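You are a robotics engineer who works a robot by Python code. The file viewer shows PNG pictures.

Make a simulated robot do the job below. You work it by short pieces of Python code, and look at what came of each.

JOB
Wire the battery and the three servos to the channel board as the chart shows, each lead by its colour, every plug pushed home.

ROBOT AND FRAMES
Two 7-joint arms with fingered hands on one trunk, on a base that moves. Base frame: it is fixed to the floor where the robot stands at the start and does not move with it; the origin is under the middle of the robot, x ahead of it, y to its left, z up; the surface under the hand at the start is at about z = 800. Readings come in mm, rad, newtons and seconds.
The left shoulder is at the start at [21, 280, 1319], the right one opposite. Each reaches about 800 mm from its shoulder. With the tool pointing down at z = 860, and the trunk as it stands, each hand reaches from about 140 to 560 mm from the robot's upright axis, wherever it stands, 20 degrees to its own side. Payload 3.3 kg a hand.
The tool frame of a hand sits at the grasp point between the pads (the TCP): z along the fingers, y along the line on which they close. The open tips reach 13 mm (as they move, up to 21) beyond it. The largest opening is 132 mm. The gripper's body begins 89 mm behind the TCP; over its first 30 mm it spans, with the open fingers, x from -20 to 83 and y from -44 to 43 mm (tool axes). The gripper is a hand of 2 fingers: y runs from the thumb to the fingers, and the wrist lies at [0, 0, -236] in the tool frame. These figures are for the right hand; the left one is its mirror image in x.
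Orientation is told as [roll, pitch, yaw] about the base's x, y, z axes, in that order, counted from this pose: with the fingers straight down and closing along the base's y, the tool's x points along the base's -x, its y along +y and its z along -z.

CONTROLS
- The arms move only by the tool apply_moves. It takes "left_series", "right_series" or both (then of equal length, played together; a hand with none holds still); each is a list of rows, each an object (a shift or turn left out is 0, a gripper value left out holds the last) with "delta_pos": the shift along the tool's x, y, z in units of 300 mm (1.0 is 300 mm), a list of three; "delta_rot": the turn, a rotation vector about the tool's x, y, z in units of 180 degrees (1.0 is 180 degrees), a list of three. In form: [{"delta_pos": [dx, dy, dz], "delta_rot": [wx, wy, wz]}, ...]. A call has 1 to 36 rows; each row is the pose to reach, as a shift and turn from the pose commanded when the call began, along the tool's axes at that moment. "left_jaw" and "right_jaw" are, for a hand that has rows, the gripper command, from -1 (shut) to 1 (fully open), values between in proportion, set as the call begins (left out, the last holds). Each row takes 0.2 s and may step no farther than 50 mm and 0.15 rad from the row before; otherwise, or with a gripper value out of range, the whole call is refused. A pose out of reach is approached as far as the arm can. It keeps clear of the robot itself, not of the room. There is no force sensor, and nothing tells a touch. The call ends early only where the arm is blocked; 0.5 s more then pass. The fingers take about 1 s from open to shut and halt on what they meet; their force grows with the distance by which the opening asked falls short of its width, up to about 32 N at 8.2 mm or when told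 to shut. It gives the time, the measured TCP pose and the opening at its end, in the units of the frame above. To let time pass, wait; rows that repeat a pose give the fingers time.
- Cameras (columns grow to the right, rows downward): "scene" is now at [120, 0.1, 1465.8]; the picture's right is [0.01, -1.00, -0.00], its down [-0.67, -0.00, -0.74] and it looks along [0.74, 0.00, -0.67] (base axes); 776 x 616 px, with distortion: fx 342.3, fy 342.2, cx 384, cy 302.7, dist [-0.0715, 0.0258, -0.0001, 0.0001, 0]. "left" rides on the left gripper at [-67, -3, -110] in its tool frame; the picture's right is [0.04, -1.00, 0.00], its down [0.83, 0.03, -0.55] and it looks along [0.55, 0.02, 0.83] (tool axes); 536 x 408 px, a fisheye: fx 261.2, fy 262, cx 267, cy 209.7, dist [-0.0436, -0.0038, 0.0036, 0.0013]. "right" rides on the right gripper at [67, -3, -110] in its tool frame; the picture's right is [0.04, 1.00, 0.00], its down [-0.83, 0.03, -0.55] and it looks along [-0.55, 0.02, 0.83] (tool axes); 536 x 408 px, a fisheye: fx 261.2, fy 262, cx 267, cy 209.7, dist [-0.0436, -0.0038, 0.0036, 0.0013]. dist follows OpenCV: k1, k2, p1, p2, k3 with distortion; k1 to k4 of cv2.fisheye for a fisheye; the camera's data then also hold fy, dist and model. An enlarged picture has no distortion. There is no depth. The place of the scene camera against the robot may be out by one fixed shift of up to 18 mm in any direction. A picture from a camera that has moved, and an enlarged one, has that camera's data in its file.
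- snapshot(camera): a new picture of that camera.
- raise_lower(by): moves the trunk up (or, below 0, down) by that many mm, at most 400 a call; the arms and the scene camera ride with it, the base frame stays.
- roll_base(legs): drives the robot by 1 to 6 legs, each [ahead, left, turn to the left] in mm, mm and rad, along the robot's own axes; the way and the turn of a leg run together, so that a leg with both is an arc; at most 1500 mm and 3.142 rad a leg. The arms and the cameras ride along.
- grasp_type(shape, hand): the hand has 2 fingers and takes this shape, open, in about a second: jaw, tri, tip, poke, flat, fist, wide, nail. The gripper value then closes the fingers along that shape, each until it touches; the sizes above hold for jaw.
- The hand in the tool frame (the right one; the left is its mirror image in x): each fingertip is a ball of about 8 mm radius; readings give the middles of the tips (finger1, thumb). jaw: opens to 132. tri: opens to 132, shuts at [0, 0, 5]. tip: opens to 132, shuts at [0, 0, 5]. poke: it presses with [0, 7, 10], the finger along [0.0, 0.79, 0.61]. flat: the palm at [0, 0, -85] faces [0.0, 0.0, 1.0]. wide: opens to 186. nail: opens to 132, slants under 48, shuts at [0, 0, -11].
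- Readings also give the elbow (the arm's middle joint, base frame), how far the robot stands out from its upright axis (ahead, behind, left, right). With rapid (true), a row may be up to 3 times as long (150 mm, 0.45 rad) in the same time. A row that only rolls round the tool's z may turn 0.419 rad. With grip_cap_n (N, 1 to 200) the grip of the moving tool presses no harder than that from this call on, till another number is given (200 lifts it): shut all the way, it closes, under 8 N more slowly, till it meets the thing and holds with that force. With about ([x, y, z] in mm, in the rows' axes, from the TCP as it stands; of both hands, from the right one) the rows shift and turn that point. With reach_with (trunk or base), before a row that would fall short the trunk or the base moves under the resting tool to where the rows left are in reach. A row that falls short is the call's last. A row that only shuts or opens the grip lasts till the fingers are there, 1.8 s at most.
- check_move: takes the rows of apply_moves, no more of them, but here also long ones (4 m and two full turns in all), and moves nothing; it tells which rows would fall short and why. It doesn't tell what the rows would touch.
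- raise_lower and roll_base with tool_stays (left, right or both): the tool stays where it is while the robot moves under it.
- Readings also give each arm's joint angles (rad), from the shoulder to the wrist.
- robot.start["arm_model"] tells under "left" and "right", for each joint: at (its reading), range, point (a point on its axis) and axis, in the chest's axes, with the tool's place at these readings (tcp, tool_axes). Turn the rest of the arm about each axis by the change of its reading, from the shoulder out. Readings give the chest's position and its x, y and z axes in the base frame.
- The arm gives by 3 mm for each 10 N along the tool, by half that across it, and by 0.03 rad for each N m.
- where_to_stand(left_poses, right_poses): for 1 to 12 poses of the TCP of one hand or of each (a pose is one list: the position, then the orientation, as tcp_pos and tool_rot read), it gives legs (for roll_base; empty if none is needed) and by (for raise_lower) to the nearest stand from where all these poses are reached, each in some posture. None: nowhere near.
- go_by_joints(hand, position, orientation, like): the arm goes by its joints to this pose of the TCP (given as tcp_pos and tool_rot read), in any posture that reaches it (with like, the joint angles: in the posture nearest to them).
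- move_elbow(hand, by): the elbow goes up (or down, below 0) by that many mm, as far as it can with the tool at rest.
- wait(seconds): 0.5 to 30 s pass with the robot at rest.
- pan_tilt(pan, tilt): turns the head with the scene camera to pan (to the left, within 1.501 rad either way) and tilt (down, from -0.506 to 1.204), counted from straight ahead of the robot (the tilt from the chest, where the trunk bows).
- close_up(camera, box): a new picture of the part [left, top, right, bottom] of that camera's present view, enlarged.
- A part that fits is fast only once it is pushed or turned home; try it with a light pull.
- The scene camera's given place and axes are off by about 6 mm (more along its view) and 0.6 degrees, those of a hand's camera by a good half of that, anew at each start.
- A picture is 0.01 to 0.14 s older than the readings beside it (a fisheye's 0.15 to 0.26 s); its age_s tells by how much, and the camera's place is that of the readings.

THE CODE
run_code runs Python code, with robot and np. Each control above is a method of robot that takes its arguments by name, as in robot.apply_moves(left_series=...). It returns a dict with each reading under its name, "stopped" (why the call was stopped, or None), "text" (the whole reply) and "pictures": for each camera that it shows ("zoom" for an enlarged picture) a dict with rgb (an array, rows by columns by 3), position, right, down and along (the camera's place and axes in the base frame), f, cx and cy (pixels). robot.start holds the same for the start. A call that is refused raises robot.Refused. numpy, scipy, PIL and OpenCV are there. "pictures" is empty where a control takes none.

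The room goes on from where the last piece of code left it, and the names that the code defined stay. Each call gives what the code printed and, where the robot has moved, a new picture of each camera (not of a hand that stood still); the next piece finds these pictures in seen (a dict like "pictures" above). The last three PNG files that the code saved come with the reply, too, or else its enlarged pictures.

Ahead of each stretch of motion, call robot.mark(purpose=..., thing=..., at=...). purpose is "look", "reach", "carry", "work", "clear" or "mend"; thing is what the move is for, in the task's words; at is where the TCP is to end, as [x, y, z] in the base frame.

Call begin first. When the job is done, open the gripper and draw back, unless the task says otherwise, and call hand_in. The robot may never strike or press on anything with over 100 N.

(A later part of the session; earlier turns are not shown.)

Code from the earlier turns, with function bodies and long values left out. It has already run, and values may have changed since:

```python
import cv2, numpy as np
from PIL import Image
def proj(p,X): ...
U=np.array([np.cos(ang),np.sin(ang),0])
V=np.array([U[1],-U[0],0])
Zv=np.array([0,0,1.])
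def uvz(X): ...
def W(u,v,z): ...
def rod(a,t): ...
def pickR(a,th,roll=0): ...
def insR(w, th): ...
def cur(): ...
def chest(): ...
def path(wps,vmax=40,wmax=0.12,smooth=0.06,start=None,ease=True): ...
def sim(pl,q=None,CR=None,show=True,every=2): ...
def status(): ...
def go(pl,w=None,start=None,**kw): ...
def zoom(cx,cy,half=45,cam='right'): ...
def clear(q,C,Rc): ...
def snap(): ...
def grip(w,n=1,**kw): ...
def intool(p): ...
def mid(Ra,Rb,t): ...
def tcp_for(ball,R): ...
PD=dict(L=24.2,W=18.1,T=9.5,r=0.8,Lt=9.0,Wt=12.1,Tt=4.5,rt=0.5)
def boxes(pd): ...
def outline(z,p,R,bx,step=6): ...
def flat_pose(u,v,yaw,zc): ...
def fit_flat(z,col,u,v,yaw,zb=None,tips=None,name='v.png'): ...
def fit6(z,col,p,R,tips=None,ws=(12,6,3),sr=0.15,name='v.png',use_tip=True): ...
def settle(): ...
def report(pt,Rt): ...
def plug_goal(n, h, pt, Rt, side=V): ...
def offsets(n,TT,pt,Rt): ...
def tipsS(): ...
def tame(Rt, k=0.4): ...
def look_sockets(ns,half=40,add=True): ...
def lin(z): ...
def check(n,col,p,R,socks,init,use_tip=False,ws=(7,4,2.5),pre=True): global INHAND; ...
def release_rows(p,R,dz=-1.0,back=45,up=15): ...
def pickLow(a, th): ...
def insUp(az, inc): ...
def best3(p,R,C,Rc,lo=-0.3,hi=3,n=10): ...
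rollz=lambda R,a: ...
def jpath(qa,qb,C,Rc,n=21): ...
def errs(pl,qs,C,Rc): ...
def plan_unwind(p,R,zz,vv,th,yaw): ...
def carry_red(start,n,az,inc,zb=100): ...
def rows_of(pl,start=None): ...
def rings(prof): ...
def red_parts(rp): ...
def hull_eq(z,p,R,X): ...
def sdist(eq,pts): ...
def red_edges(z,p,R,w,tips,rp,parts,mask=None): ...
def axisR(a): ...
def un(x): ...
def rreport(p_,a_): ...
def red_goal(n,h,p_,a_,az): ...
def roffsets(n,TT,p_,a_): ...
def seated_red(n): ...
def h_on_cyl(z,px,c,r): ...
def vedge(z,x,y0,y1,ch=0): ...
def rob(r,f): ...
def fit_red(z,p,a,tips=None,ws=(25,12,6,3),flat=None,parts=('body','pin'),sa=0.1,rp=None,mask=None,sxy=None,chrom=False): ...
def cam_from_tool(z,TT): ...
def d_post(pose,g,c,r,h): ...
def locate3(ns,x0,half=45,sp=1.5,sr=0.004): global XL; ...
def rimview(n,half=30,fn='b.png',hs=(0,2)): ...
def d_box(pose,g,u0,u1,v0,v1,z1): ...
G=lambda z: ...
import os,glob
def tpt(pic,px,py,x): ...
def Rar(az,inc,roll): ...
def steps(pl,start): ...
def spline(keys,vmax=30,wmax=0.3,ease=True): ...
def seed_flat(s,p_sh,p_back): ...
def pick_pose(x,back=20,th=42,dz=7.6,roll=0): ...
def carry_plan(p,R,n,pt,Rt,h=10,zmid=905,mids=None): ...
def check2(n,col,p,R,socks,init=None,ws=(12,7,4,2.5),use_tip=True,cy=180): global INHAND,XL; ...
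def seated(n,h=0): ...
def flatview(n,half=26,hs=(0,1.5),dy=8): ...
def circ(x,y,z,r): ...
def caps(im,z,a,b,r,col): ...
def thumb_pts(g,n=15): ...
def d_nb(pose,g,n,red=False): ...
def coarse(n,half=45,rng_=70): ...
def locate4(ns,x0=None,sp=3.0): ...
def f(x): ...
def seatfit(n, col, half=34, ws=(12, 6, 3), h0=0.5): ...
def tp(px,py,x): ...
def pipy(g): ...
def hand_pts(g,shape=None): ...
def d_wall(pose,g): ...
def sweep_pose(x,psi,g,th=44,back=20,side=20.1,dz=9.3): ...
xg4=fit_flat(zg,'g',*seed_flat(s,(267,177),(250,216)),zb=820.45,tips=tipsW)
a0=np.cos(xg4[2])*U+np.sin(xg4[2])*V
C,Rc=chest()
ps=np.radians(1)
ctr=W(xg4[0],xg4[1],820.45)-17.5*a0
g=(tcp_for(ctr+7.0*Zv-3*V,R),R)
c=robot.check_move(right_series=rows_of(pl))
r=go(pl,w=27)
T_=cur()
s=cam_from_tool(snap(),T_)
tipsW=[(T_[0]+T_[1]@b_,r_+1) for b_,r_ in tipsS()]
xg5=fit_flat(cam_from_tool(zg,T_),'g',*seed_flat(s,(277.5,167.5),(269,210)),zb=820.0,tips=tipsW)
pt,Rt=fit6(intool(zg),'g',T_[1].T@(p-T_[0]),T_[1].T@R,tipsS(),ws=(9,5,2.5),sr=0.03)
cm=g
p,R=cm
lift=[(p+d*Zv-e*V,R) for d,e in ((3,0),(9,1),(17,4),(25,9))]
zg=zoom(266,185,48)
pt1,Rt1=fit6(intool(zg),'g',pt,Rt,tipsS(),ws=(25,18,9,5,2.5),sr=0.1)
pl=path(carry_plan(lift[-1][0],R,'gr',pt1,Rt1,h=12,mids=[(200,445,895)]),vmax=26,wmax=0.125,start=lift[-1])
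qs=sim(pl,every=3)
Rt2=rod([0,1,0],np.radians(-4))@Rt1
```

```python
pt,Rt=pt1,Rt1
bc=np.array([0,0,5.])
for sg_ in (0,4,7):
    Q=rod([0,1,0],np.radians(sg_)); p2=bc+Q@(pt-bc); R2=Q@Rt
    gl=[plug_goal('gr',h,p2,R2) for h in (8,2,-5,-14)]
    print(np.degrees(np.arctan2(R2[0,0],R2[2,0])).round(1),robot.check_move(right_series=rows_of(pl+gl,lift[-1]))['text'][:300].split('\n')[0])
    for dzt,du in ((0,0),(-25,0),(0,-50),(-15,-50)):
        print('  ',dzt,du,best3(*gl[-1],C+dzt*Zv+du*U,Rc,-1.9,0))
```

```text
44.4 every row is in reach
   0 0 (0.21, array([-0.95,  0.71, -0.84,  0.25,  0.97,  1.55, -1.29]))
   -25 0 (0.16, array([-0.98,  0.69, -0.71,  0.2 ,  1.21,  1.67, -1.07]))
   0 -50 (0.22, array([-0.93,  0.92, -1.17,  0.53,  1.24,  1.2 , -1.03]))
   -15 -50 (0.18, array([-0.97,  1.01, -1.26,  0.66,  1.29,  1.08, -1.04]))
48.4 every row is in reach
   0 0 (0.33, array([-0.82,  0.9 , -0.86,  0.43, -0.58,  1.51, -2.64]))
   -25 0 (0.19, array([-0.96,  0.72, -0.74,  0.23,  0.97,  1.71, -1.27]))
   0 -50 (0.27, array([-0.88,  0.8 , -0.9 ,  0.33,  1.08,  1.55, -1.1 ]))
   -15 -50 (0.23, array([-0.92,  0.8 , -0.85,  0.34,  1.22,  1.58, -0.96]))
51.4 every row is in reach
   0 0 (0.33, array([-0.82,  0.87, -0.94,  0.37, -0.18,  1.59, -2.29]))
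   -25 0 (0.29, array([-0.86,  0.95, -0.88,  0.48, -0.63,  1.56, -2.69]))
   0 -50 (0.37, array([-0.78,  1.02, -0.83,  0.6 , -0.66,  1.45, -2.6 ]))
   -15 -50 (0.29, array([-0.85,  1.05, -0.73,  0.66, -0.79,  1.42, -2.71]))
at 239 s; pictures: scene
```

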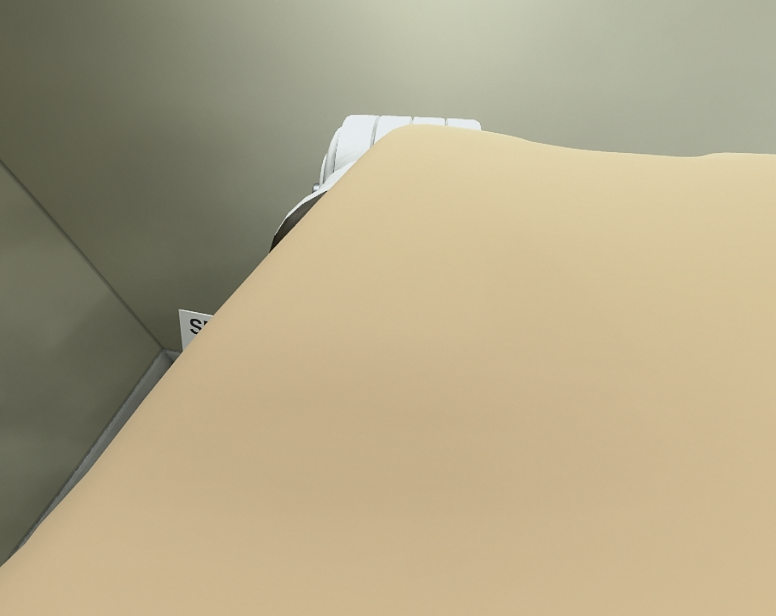

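```python
r=go(pl,start=lift[-1],grip_cap_n=11); print(r['stopped']); settle()
Image.fromarray(snap()['rgb']).resize((1072,816)).save('f.png')
zg=zoom(270,180,48)
pt1,Rt1=fit6(intool(zg),'g',pt,Rt,tipsS(),ws=(25,18,9,5,2.5),sr=0.1); report(pt1,Rt1)
INHAND=(pt1,Rt1)
TT=locate3(['gr'],coarse('gr'),half=35,sp=3); offsets('gr',TT,pt1,Rt1)
```

```text
t 244.2 tcp [165.77 327.16 906.1 ] w 13.9 q [-1.1   0.82 -0.88  0.48  1.1   1.4  -1.23] elbow [ 231.  340. 1238.] clear [124.  59.  97.] tips [[0.6, 16.6, 4.3], [-0.3, -13.5, 4.0]]
None
fit6 n 109 63 med 0.21
ball in plug axes [-14.82   0.72   5.56] tilt 48.8 width axis in tool [ 0.06 -1.    0.07]
cam corr [-3.89 -2.72  3.6 ] mrad [ 1.44 -1.61 -1.24] n [126] med 0.05 true tcp [164.12 325.2  906.8 ] read [165.8  327.29 906.1 ]
tip offset u,v,z [-1.64  0.1  11.07] lean deg u,v [2.78 4.32] yaw 0.1
at 245 s; pictures: scene, right, f.png, v.png, s.png
```

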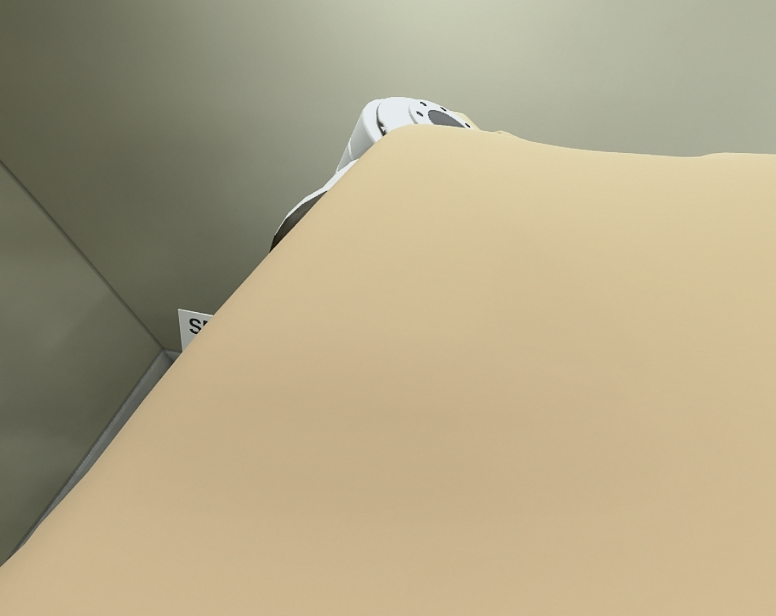

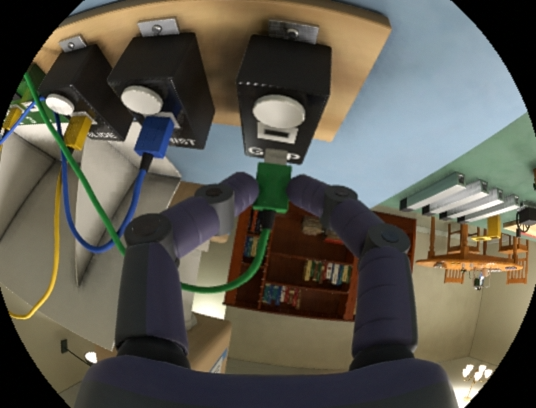

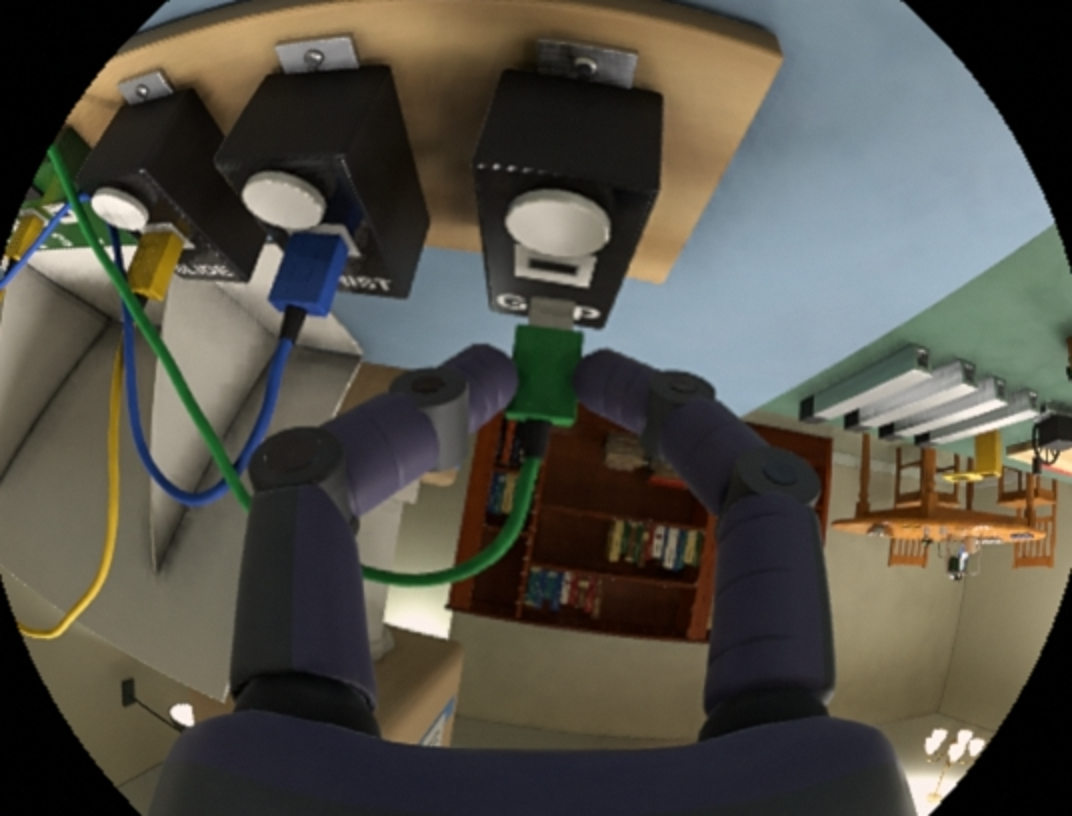

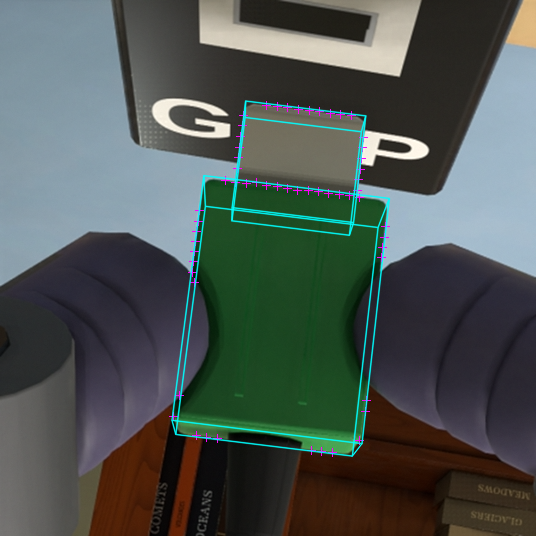

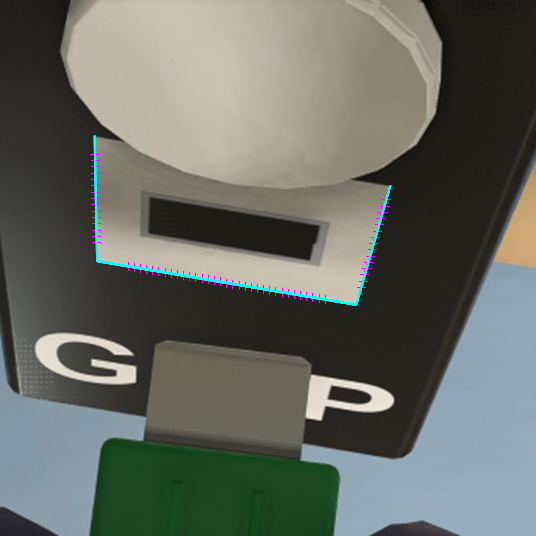

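```python
pt,Rt=pt1,Rt1
g=plug_goal('gr',2.6,pt,Rt)
Rn=mid(TT[1],g[1],0.8); tipl=pt+PD['Lt']*Rt[:,0]; g=(g[0]+g[1]@tipl-Rn@tipl,Rn)
pl=path([g],vmax=3,wmax=0.025,start=TT,ease=False); print(len(pl)); sim(pl,every=1)
go(pl+[pl[-1]],w=0,start=TT,grip_cap_n=12); settle()
XL=coarse('gr')
TT,pt1,Rt1=check2('gr','g',pt,Rt,['gr'])
```

```text
4
0 True [165. 326. 905.] [-1.08  0.83 -0.9   0.48  1.1   1.39 -1.21] [123.  59.  93.] elb [ 229.  344. 1236.]
1 True [165. 326. 902.] [-1.06  0.83 -0.89  0.47  1.05  1.43 -1.23] [120.  57.  89.] elb [ 231.  343. 1232.]
2 True [166. 326. 900.] [-1.04  0.83 -0.88  0.45  0.99  1.46 -1.26] [118.  54.  85.] elb [ 233.  342. 1228.]
3 True [167. 327. 898.] [-1.02  0.82 -0.88  0.43  0.94  1.49 -1.29] [115.  51.  81.] elb [ 235.  342. 1224.]
t 245.9 tcp [168.1  329.26 895.7 ] w 13.9 q [-1.02  0.81 -0.86  0.41  0.89  1.51 -1.33] elbow [ 238.  341. 1222.] clear [114.  49.  80.] tips [[0.6, 16.6, 4.3], [-0.3, -13.5, 4.0]]
fit6 n 106 61 med 0.28
ball in plug axes [-15.43   0.71   5.32] tilt 43.6 width axis in tool [ 0.06 -1.    0.06]
cam corr [-3.43 -1.56  3.49] mrad [ 1.01 -1.22 -0.94] n [45] med 0.05 true tcp [166.45 326.5  897.3 ] read [168.18 329.32 895.6 ]
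tip offset u,v,z [-0.3  -2.13  1.98] lean deg u,v [ 0.74 -4.18] yaw 0.1
at 246 s; pictures: scene, right, b.png
```

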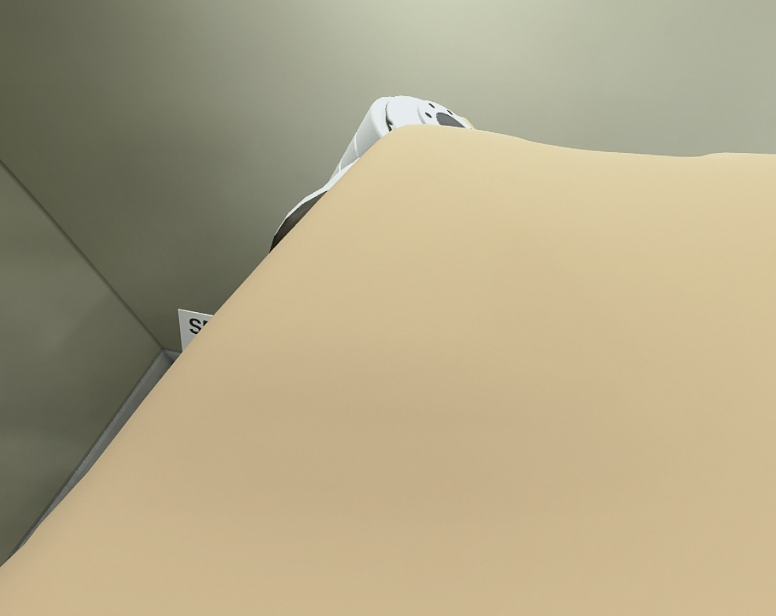

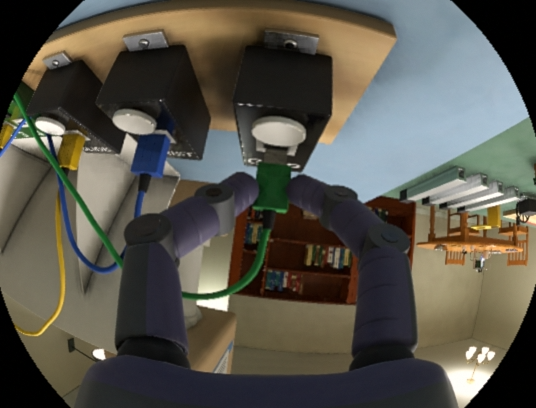

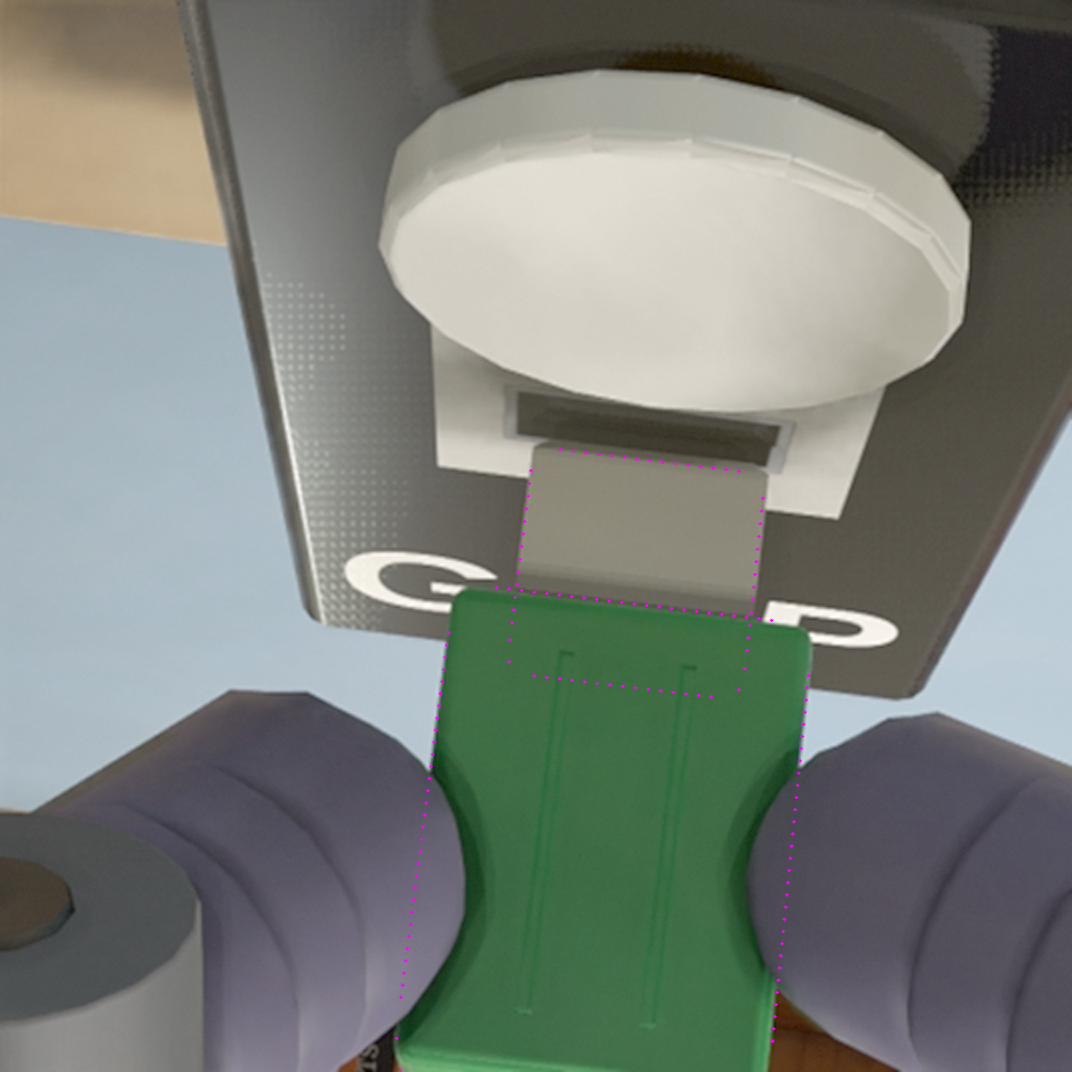

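```python
zg=zoom(272,186,36); zi=intool(zg)
def wire(z,p,R,col,im=None,sc=1.5):
    if im is None: im=cv2.resize(G(z),None,fx=sc,fy=sc,interpolation=cv2.INTER_CUBIC)
    B=boxes(PD)
    for k in B:
        for o in outline(z,p,R,B[k],7): cv2.circle(im,tuple((((np.array(o[2])+0.5)*sc-0.5)*16).round().astype(int)),18,col,-1,cv2.LINE_AA,4)
    # near edge of the back face, and the sleeve
    P=proj(z,[p+R@np.array([-PD['L']+0.3,y,PD['T']/2-0.3]) for y in np.linspace(-7,7,15)]+[p+R@np.array([-PD['L']-10,2.8*np.cos(a),2.8*np.sin(a)]) for a in np.linspace(0,6.28,20)])
    for x in P: cv2.circle(im,tuple((((x+0.5)*sc-0.5)*16).round().astype(int)),18,col,-1,cv2.LINE_AA,4)
    return im
Image.fromarray(np.hstack([wire(zi,pt,Rt,(255,0,255)),wire(zi,pt1,Rt1,(255,0,255))])).save('b.png')
```

```text
at 246 s; pictures: b.png
```

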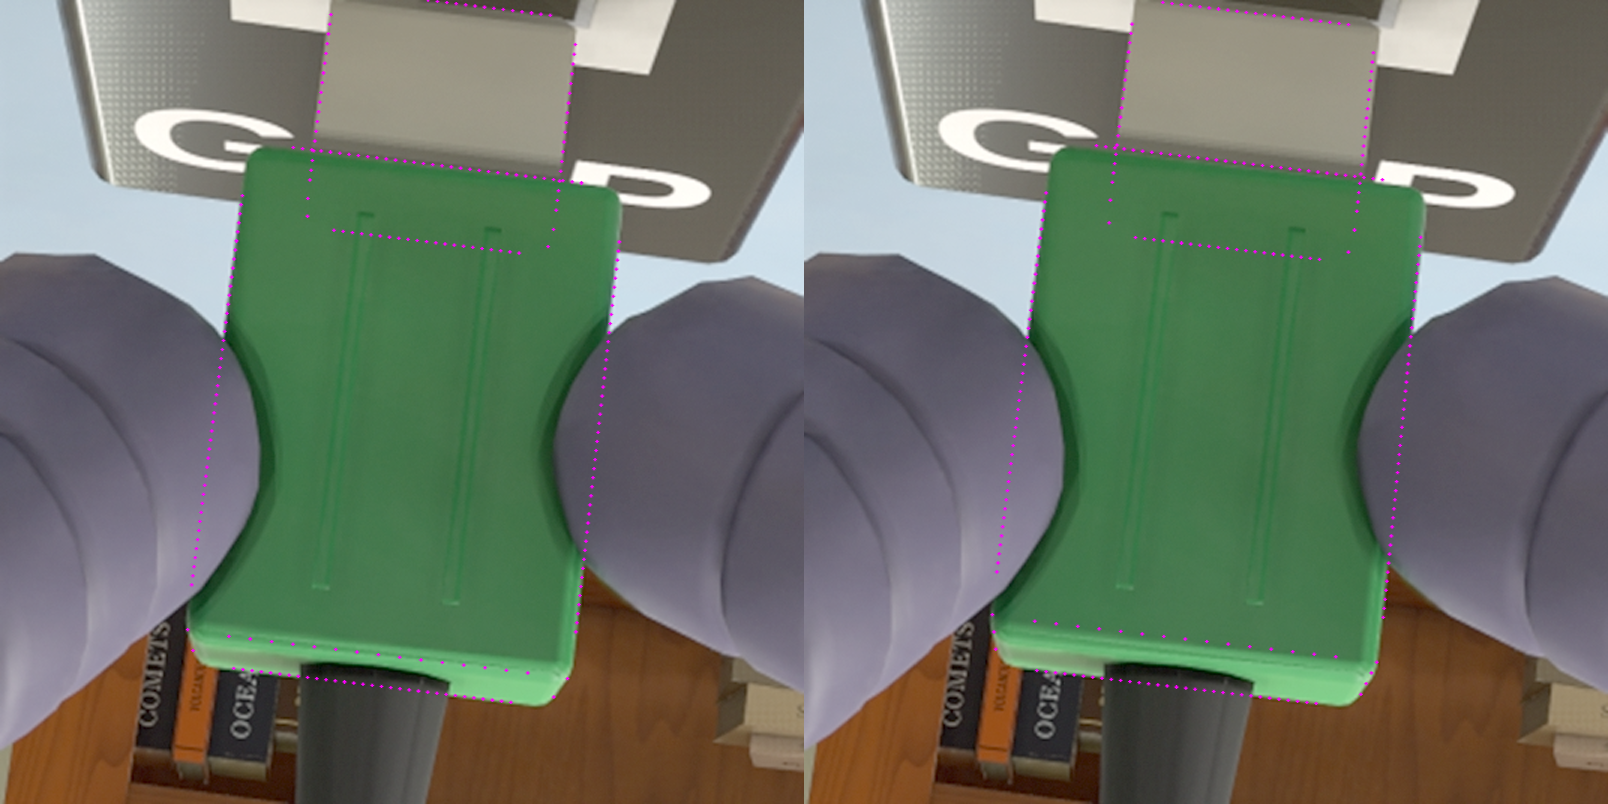

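```python
zg=zoom(270,180,48)
pt1,Rt1=fit6(intool(zg),'g',pt,Rt,tipsS(),ws=(4,2.5),sr=0.02); report(pt1,Rt1); INHAND=(pt1,Rt1)
TT=locate3(['gr'],XL,half=35,sp=3); offsets('gr',TT,pt,Rt); offsets('gr',TT,pt1,Rt1)
```

```text
fit6 n 105 63 med 0.21
ball in plug axes [-15.02   0.68   5.27] tilt 47.1 width axis in tool [ 0.06 -1.    0.07]
cam corr [-3.46 -1.71  3.4 ] mrad [ 1.16 -1.52 -1.24] n [62] med 0.04 true tcp [166.47 326.34 897.21] read [168.18 329.32 895.6 ]
tip offset u,v,z [-0.42 -0.33  1.95] lean deg u,v [0.46 1.  ] yaw -0.1
tip offset u,v,z [-0.32 -0.76  1.91] lean deg u,v [ 0.62 -0.72] yaw -0.2
at 246 s; pictures: v.png, s.png
```

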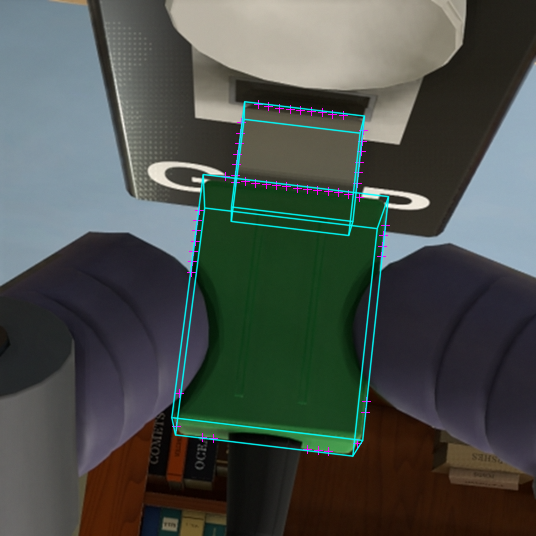

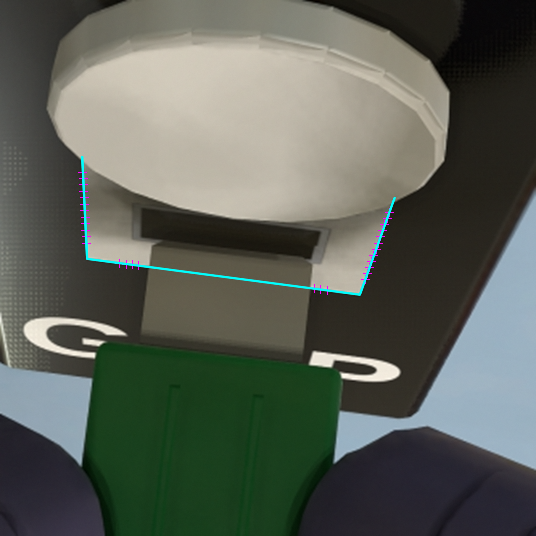

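```python
p,R=TT; p1=p+0.3*U+0.2*V
pl=[(p1-0.6*Zv,R),(p1-1.9*Zv,R),(p1-4*Zv,R),(p1-6.3*Zv,R),(p1-8.4*Zv,R)]
robot.mark(purpose='work',thing='push the green plug home in the GRIP servo',at=[float(x) for x in p1-11*Zv])
go(pl,start=TT); settle()
zg=zoom(270,184,48)
pt2,Rt2=fit6(intool(zg),'g',pt1-0.9*Rt1[:,0],Rt1,tipsS(),ws=(12,6,3),sr=0.02,use_tip=False); report(pt2,Rt2); INHAND=(pt2,Rt2)
TT=locate3(['gr'],XL,half=35,sp=3); offsets('gr',TT,pt2,Rt2)
os.remove('v.png'); Image.fromarray(wire(intool(zoom(272,176,44)),pt2,Rt2,(255,0,255),sc=2)).save('b.png')
```

```text
t 247.8 tcp [167.82 328.96 889.8 ] w 14.8 q [-0.98  0.8  -0.87  0.37  0.81  1.54 -1.4 ] elbow [ 245.  336. 1217.] clear [109.  48.  73.] tips [[-0.4, 16.5, 5.0], [-0.3, -13.5, 4.0]]
fit6 n 103 0 med 0.14
ball in plug axes [-13.04   0.82   4.76] tilt 42.6 width axis in tool [ 0.03 -1.    0.05]
cam corr [-3.66 -1.49  3.81] mrad [ 1.17 -1.76 -1.36] n [49] med 0.04 true tcp [166.69 327.73 890.54] read [167.76 328.68 889.8 ]
tip offset u,v,z [ 0.34 -0.83 -2.54] lean deg u,v [ 2.12 -5.27] yaw -0.5
at 248 s; pictures: scene, right, s.png, b.png
```

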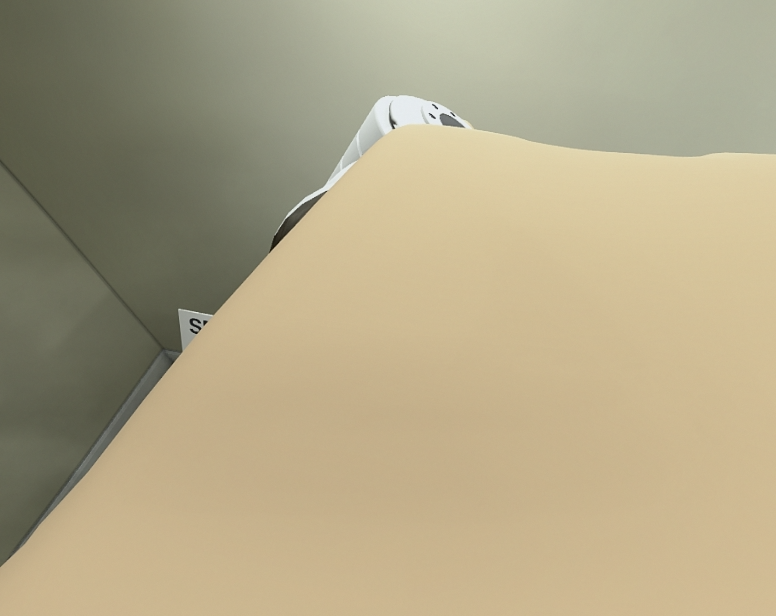

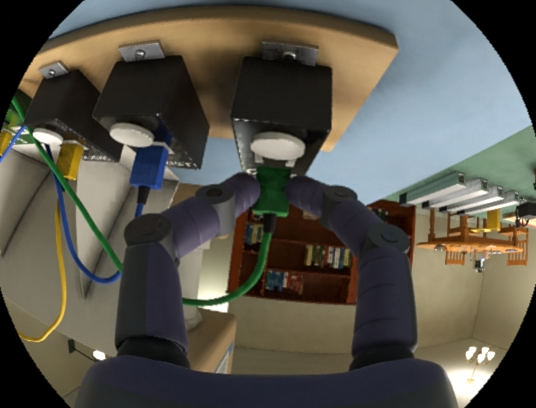

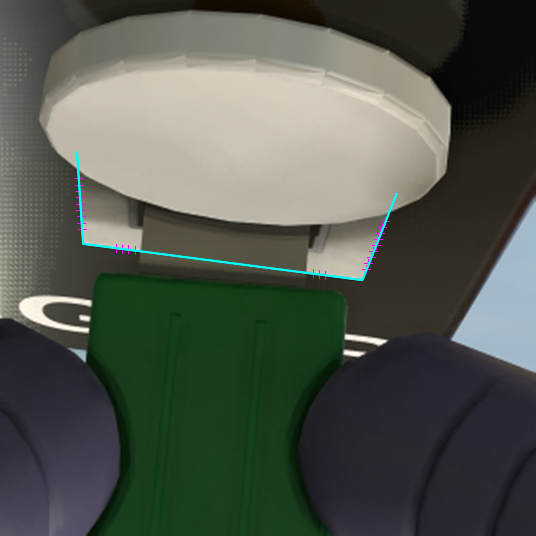

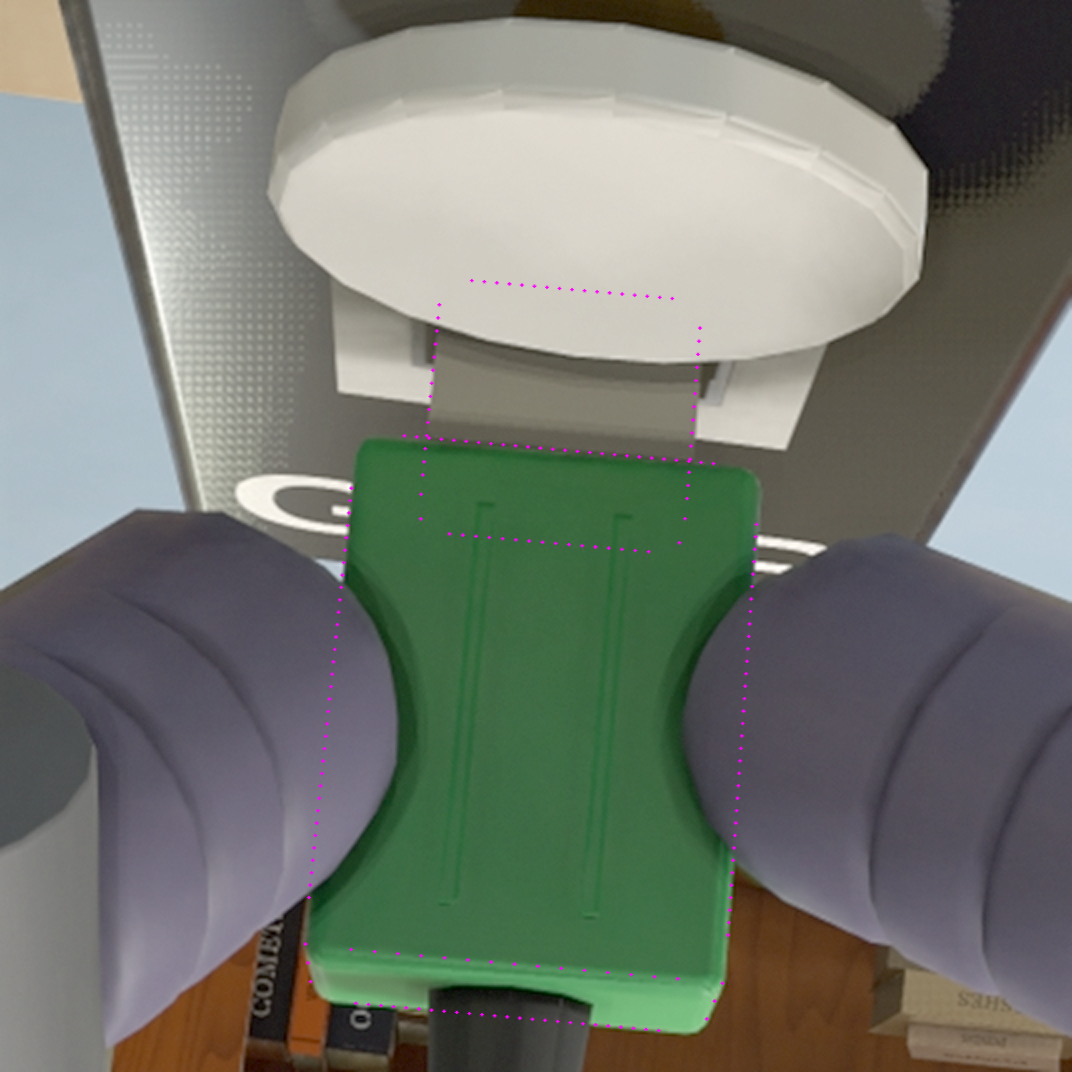

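```python
p,R=TT; p1=p-1.6*V+0.6*U
pl=[(p-0.9*V+0.3*U-1.5*Zv,R),(p1-3.8*Zv,R),(p1-6.2*Zv,R),(p1-8.6*Zv,R)]
go(pl,start=TT); settle()
TT=locate3(['gr'],XL,half=35,sp=1.0); 
ia=seatfit('gr','g',h0=1); Image.fromarray(ia).save('b.png')
```

```text
t 249.3 tcp [169.26 328.94 882.6 ] w 14.7 q [-0.95  0.79 -0.88  0.34  0.76  1.54 -1.44] elbow [ 242.  332. 1210.] clear [105.  49.  67.] tips [[-0.4, 16.5, 5.0], [-0.3, -13.5, 4.0]]
cam corr [-2.82 -1.36  3.72] mrad [ 0.89 -2.45 -1.85] n [21] med 0.09 true tcp [166.93 325.73 883.62] read [169.34 329.   882.6 ]
gr shoulder u,v,h [ 0.03 -0.29  0.35] lean deg [ 0.6 -1.4  0.8] n 84
at 250 s; pictures: scene, right, s.png, b.png
```

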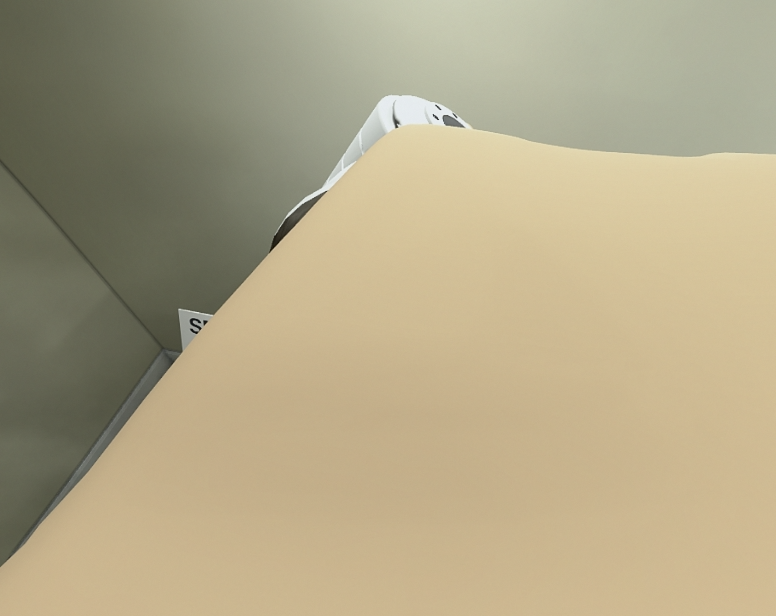

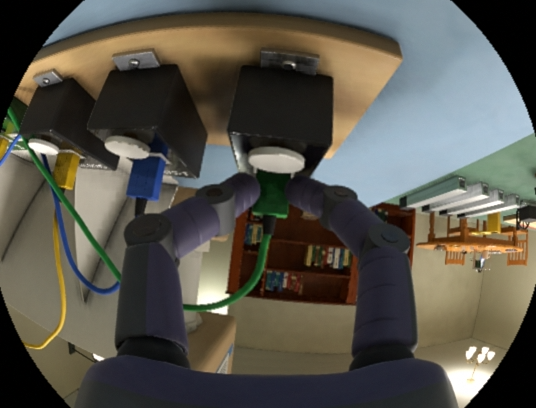

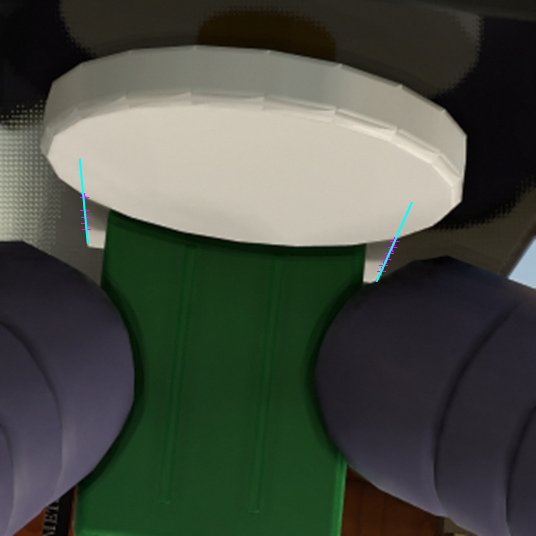

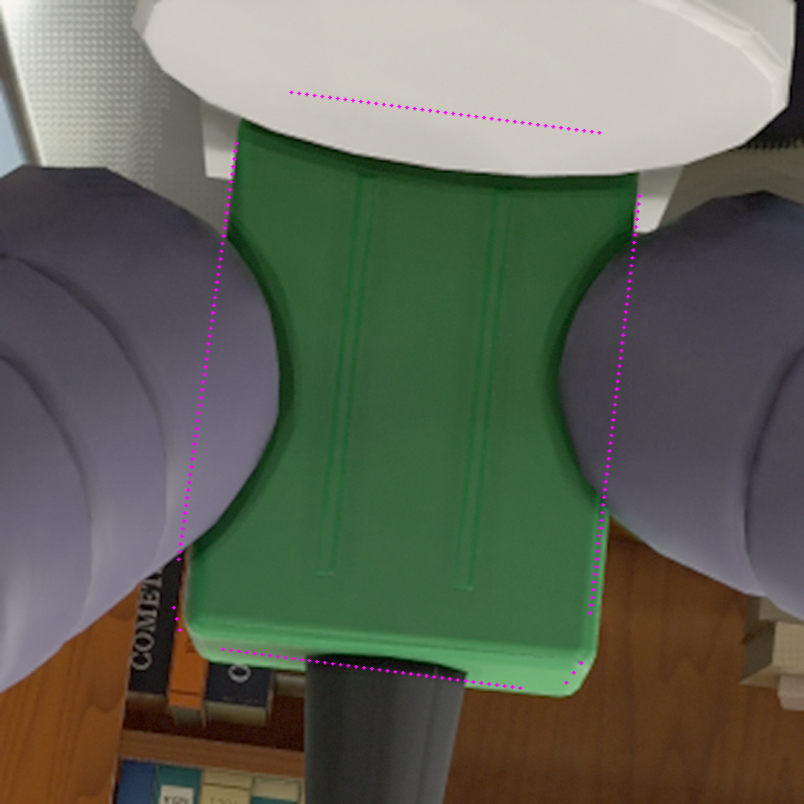

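```python
za=zoom(274,186,34)
p,R=TT
go([(p-1.3*Zv-0.3*V+0.4*U,R)]*2,start=TT); settle()
zb=zoom(274,186,34)
Image.fromarray(np.hstack([G(za),G(zb)])).resize((1608,804)).save('b.png')
def track(z1,z2,box):
    a=cv2.cvtColor(z1['rgb'],cv2.COLOR_RGB2GRAY).astype(np.float32); b_=cv2.cvtColor(z2['rgb'],cv2.COLOR_RGB2GRAY).astype(np.float32)
    x0,y0,x1,y1=box; r=cv2.matchTemplate(b_,a[y0:y1,x0:x1],cv2.TM_CCOEFF_NORMED); _,m,_,l=cv2.minMaxLoc(r); return l[0]-x0,l[1]-y0,round(m,2)
print('horn',track(za,zb,(60,60,480,135)),'back end',track(za,zb,(130,425,370,490)))
```

```text
t 250.3 tcp [169.23 328.81 882.2 ] w 14.9 q [-0.94  0.79 -0.88  0.34  0.74  1.55 -1.45] elbow [ 245.  331. 1205.] clear [103.  50.  66.] tips [[-0.4, 16.5, 5.0], [-0.3, -13.5, 4.0]]
horn (-3, 7, 0.99) back end (-5, 6, 0.99)
at 251 s; pictures: scene, b.png
```

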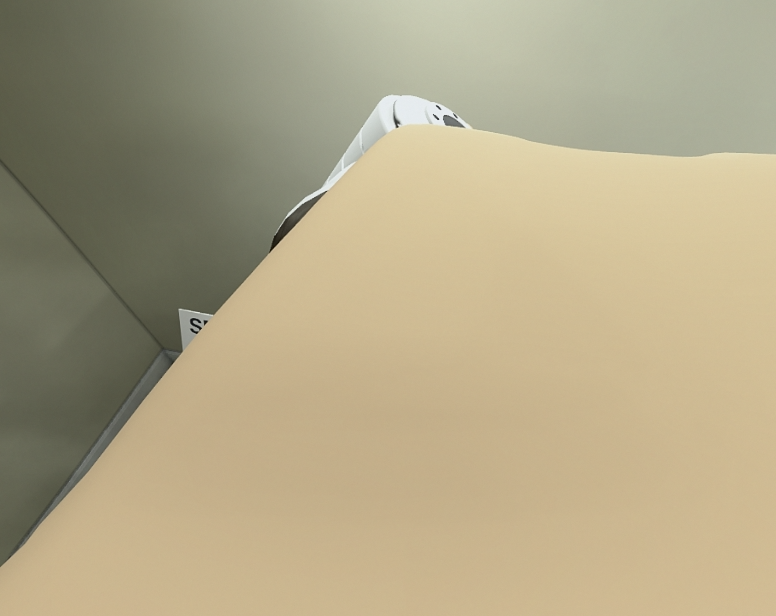

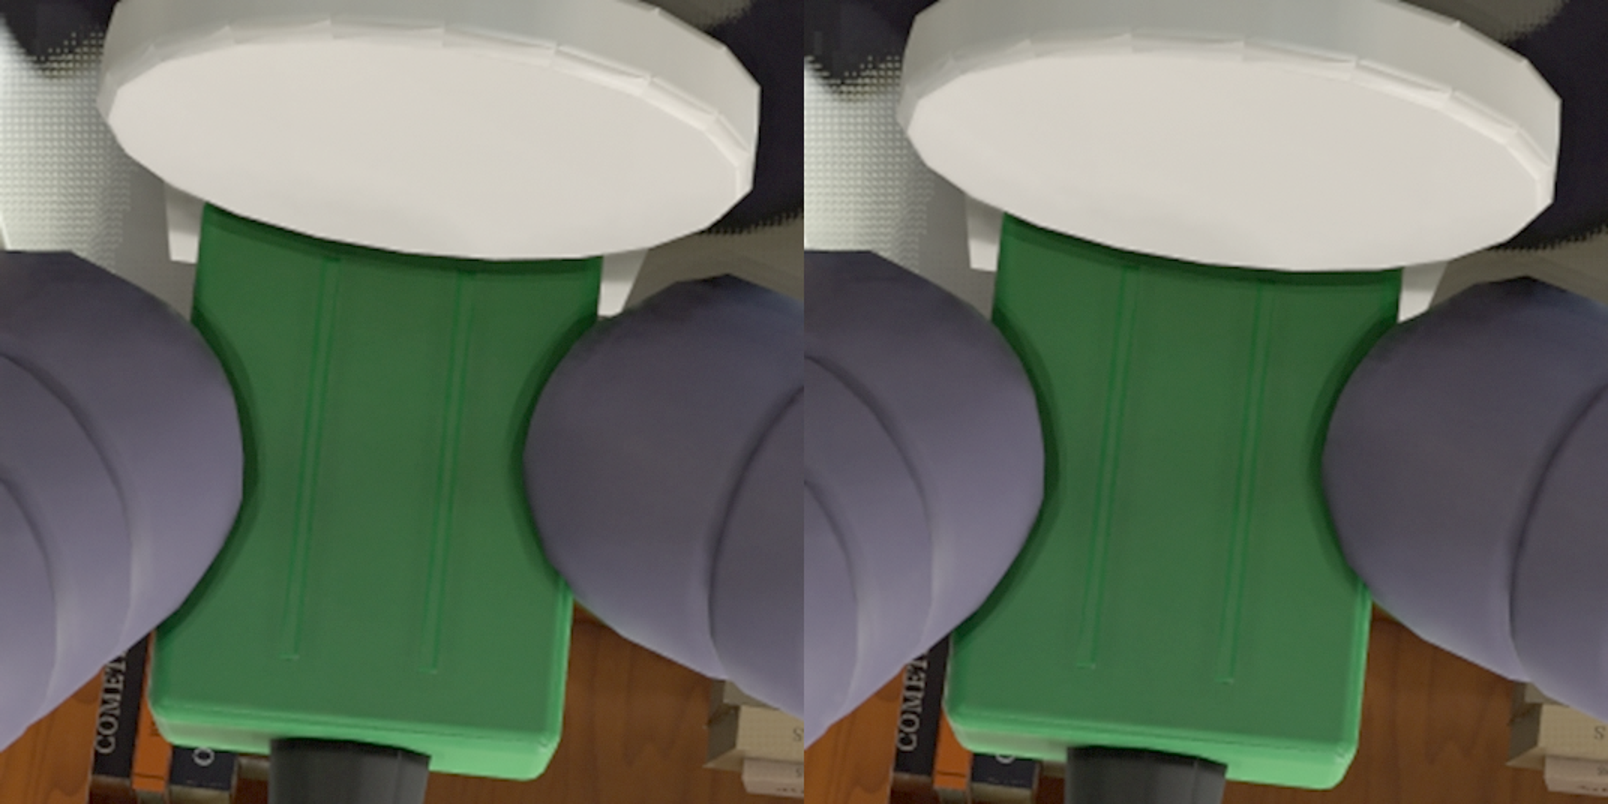

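```python
p,R=cur()
robot.mark(purpose='work',thing='light pull on the green plug in GRIP',at=[float(x) for x in p+2*Zv])
go([(p+3*Zv,R),(p+6.2*Zv,R)]); settle()
zc_=zoom(274,186,34); print('horn',track(zb,zc_,(60,60,480,135)),'back end',track(zb,zc_,(130,425,370,490)))
p,R=cur(); INHAND=None
R2=mid(R,insR(V,36),0.7)
rel=[(p-0.5*Zv,R),(p-0.5*Zv,R),(p-R[:,2]*3+1*V,R),(p-R[:,2]*12+4*V,mid(R,R2,0.3)),(p-R[:,2]*22+12*V,mid(R,R2,0.7)),(p-R[:,2]*28+18*V,R2)]
c=robot.check_move(right_series=rows_of(rel)); assert 'every row' in c['text'],c['text']
print(min(clear(q,*chest())[1] for q in sim(rel,show=False)))
robot.mark(purpose='clear',thing='green plug in GRIP',at=[float(x) for x in rel[-1][0]])
go(rel,w=30); settle()
TT=locate3(['gr'],coarse('gr'),half=35,sp=3)
ia=seatfit('gr','g',half=28); TT2=locate3(['wr'],XL,half=35,sp=2); ib=seatfit('wr','b',half=28); Image.fromarray(np.hstack([ia,ib])).save('b.png')
```

```text
t 251.7 tcp [169.35 326.97 884.9 ] w 14.9 q [-0.96  0.79 -0.89  0.37  0.81  1.52 -1.39] elbow [ 239.  335. 1216.] clear [106.  51.  67.] tips [[-0.4, 16.5, 5.0], [-0.3, -13.5, 4.0]]
horn (13, -34, 0.97) back end (6, -24, 0.98)
36.84496148967264
t 254.4 tcp [168.37 365.93 903.6 ] w 31.8 q [-1.06  0.86 -0.94  0.39  1.1   1.36 -1.11] elbow [ 241.  345. 1235.] clear [123.  36. 102.] tips [[0.6, 23.5, 5.0], [0.5, -23.5, 4.1]]
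cam corr [-2.64 -2.9   3.42] mrad [-0.42 -0.21  0.13] n [44] med 0.06 true tcp [165.84 362.28 903.33] read [168.42 365.48 903.6 ]
gr shoulder u,v,h [ 0.17 -1.27  0.24] lean deg [-0.4 -0.5  1.4] n 199
cam corr [-2.94 -1.32  3.13] mrad [ 0.1   0.07 -0.19] n [43] med 0.19 true tcp [165.59 363.84 903.11] read [168.42 365.48 903.6 ]
wr shoulder u,v,h [ 0.01  0.18 -0.04] lean deg [ 2.3 -0.1 -0.1] n 167
at 255 s; pictures: scene, right, s.png, b.png
```

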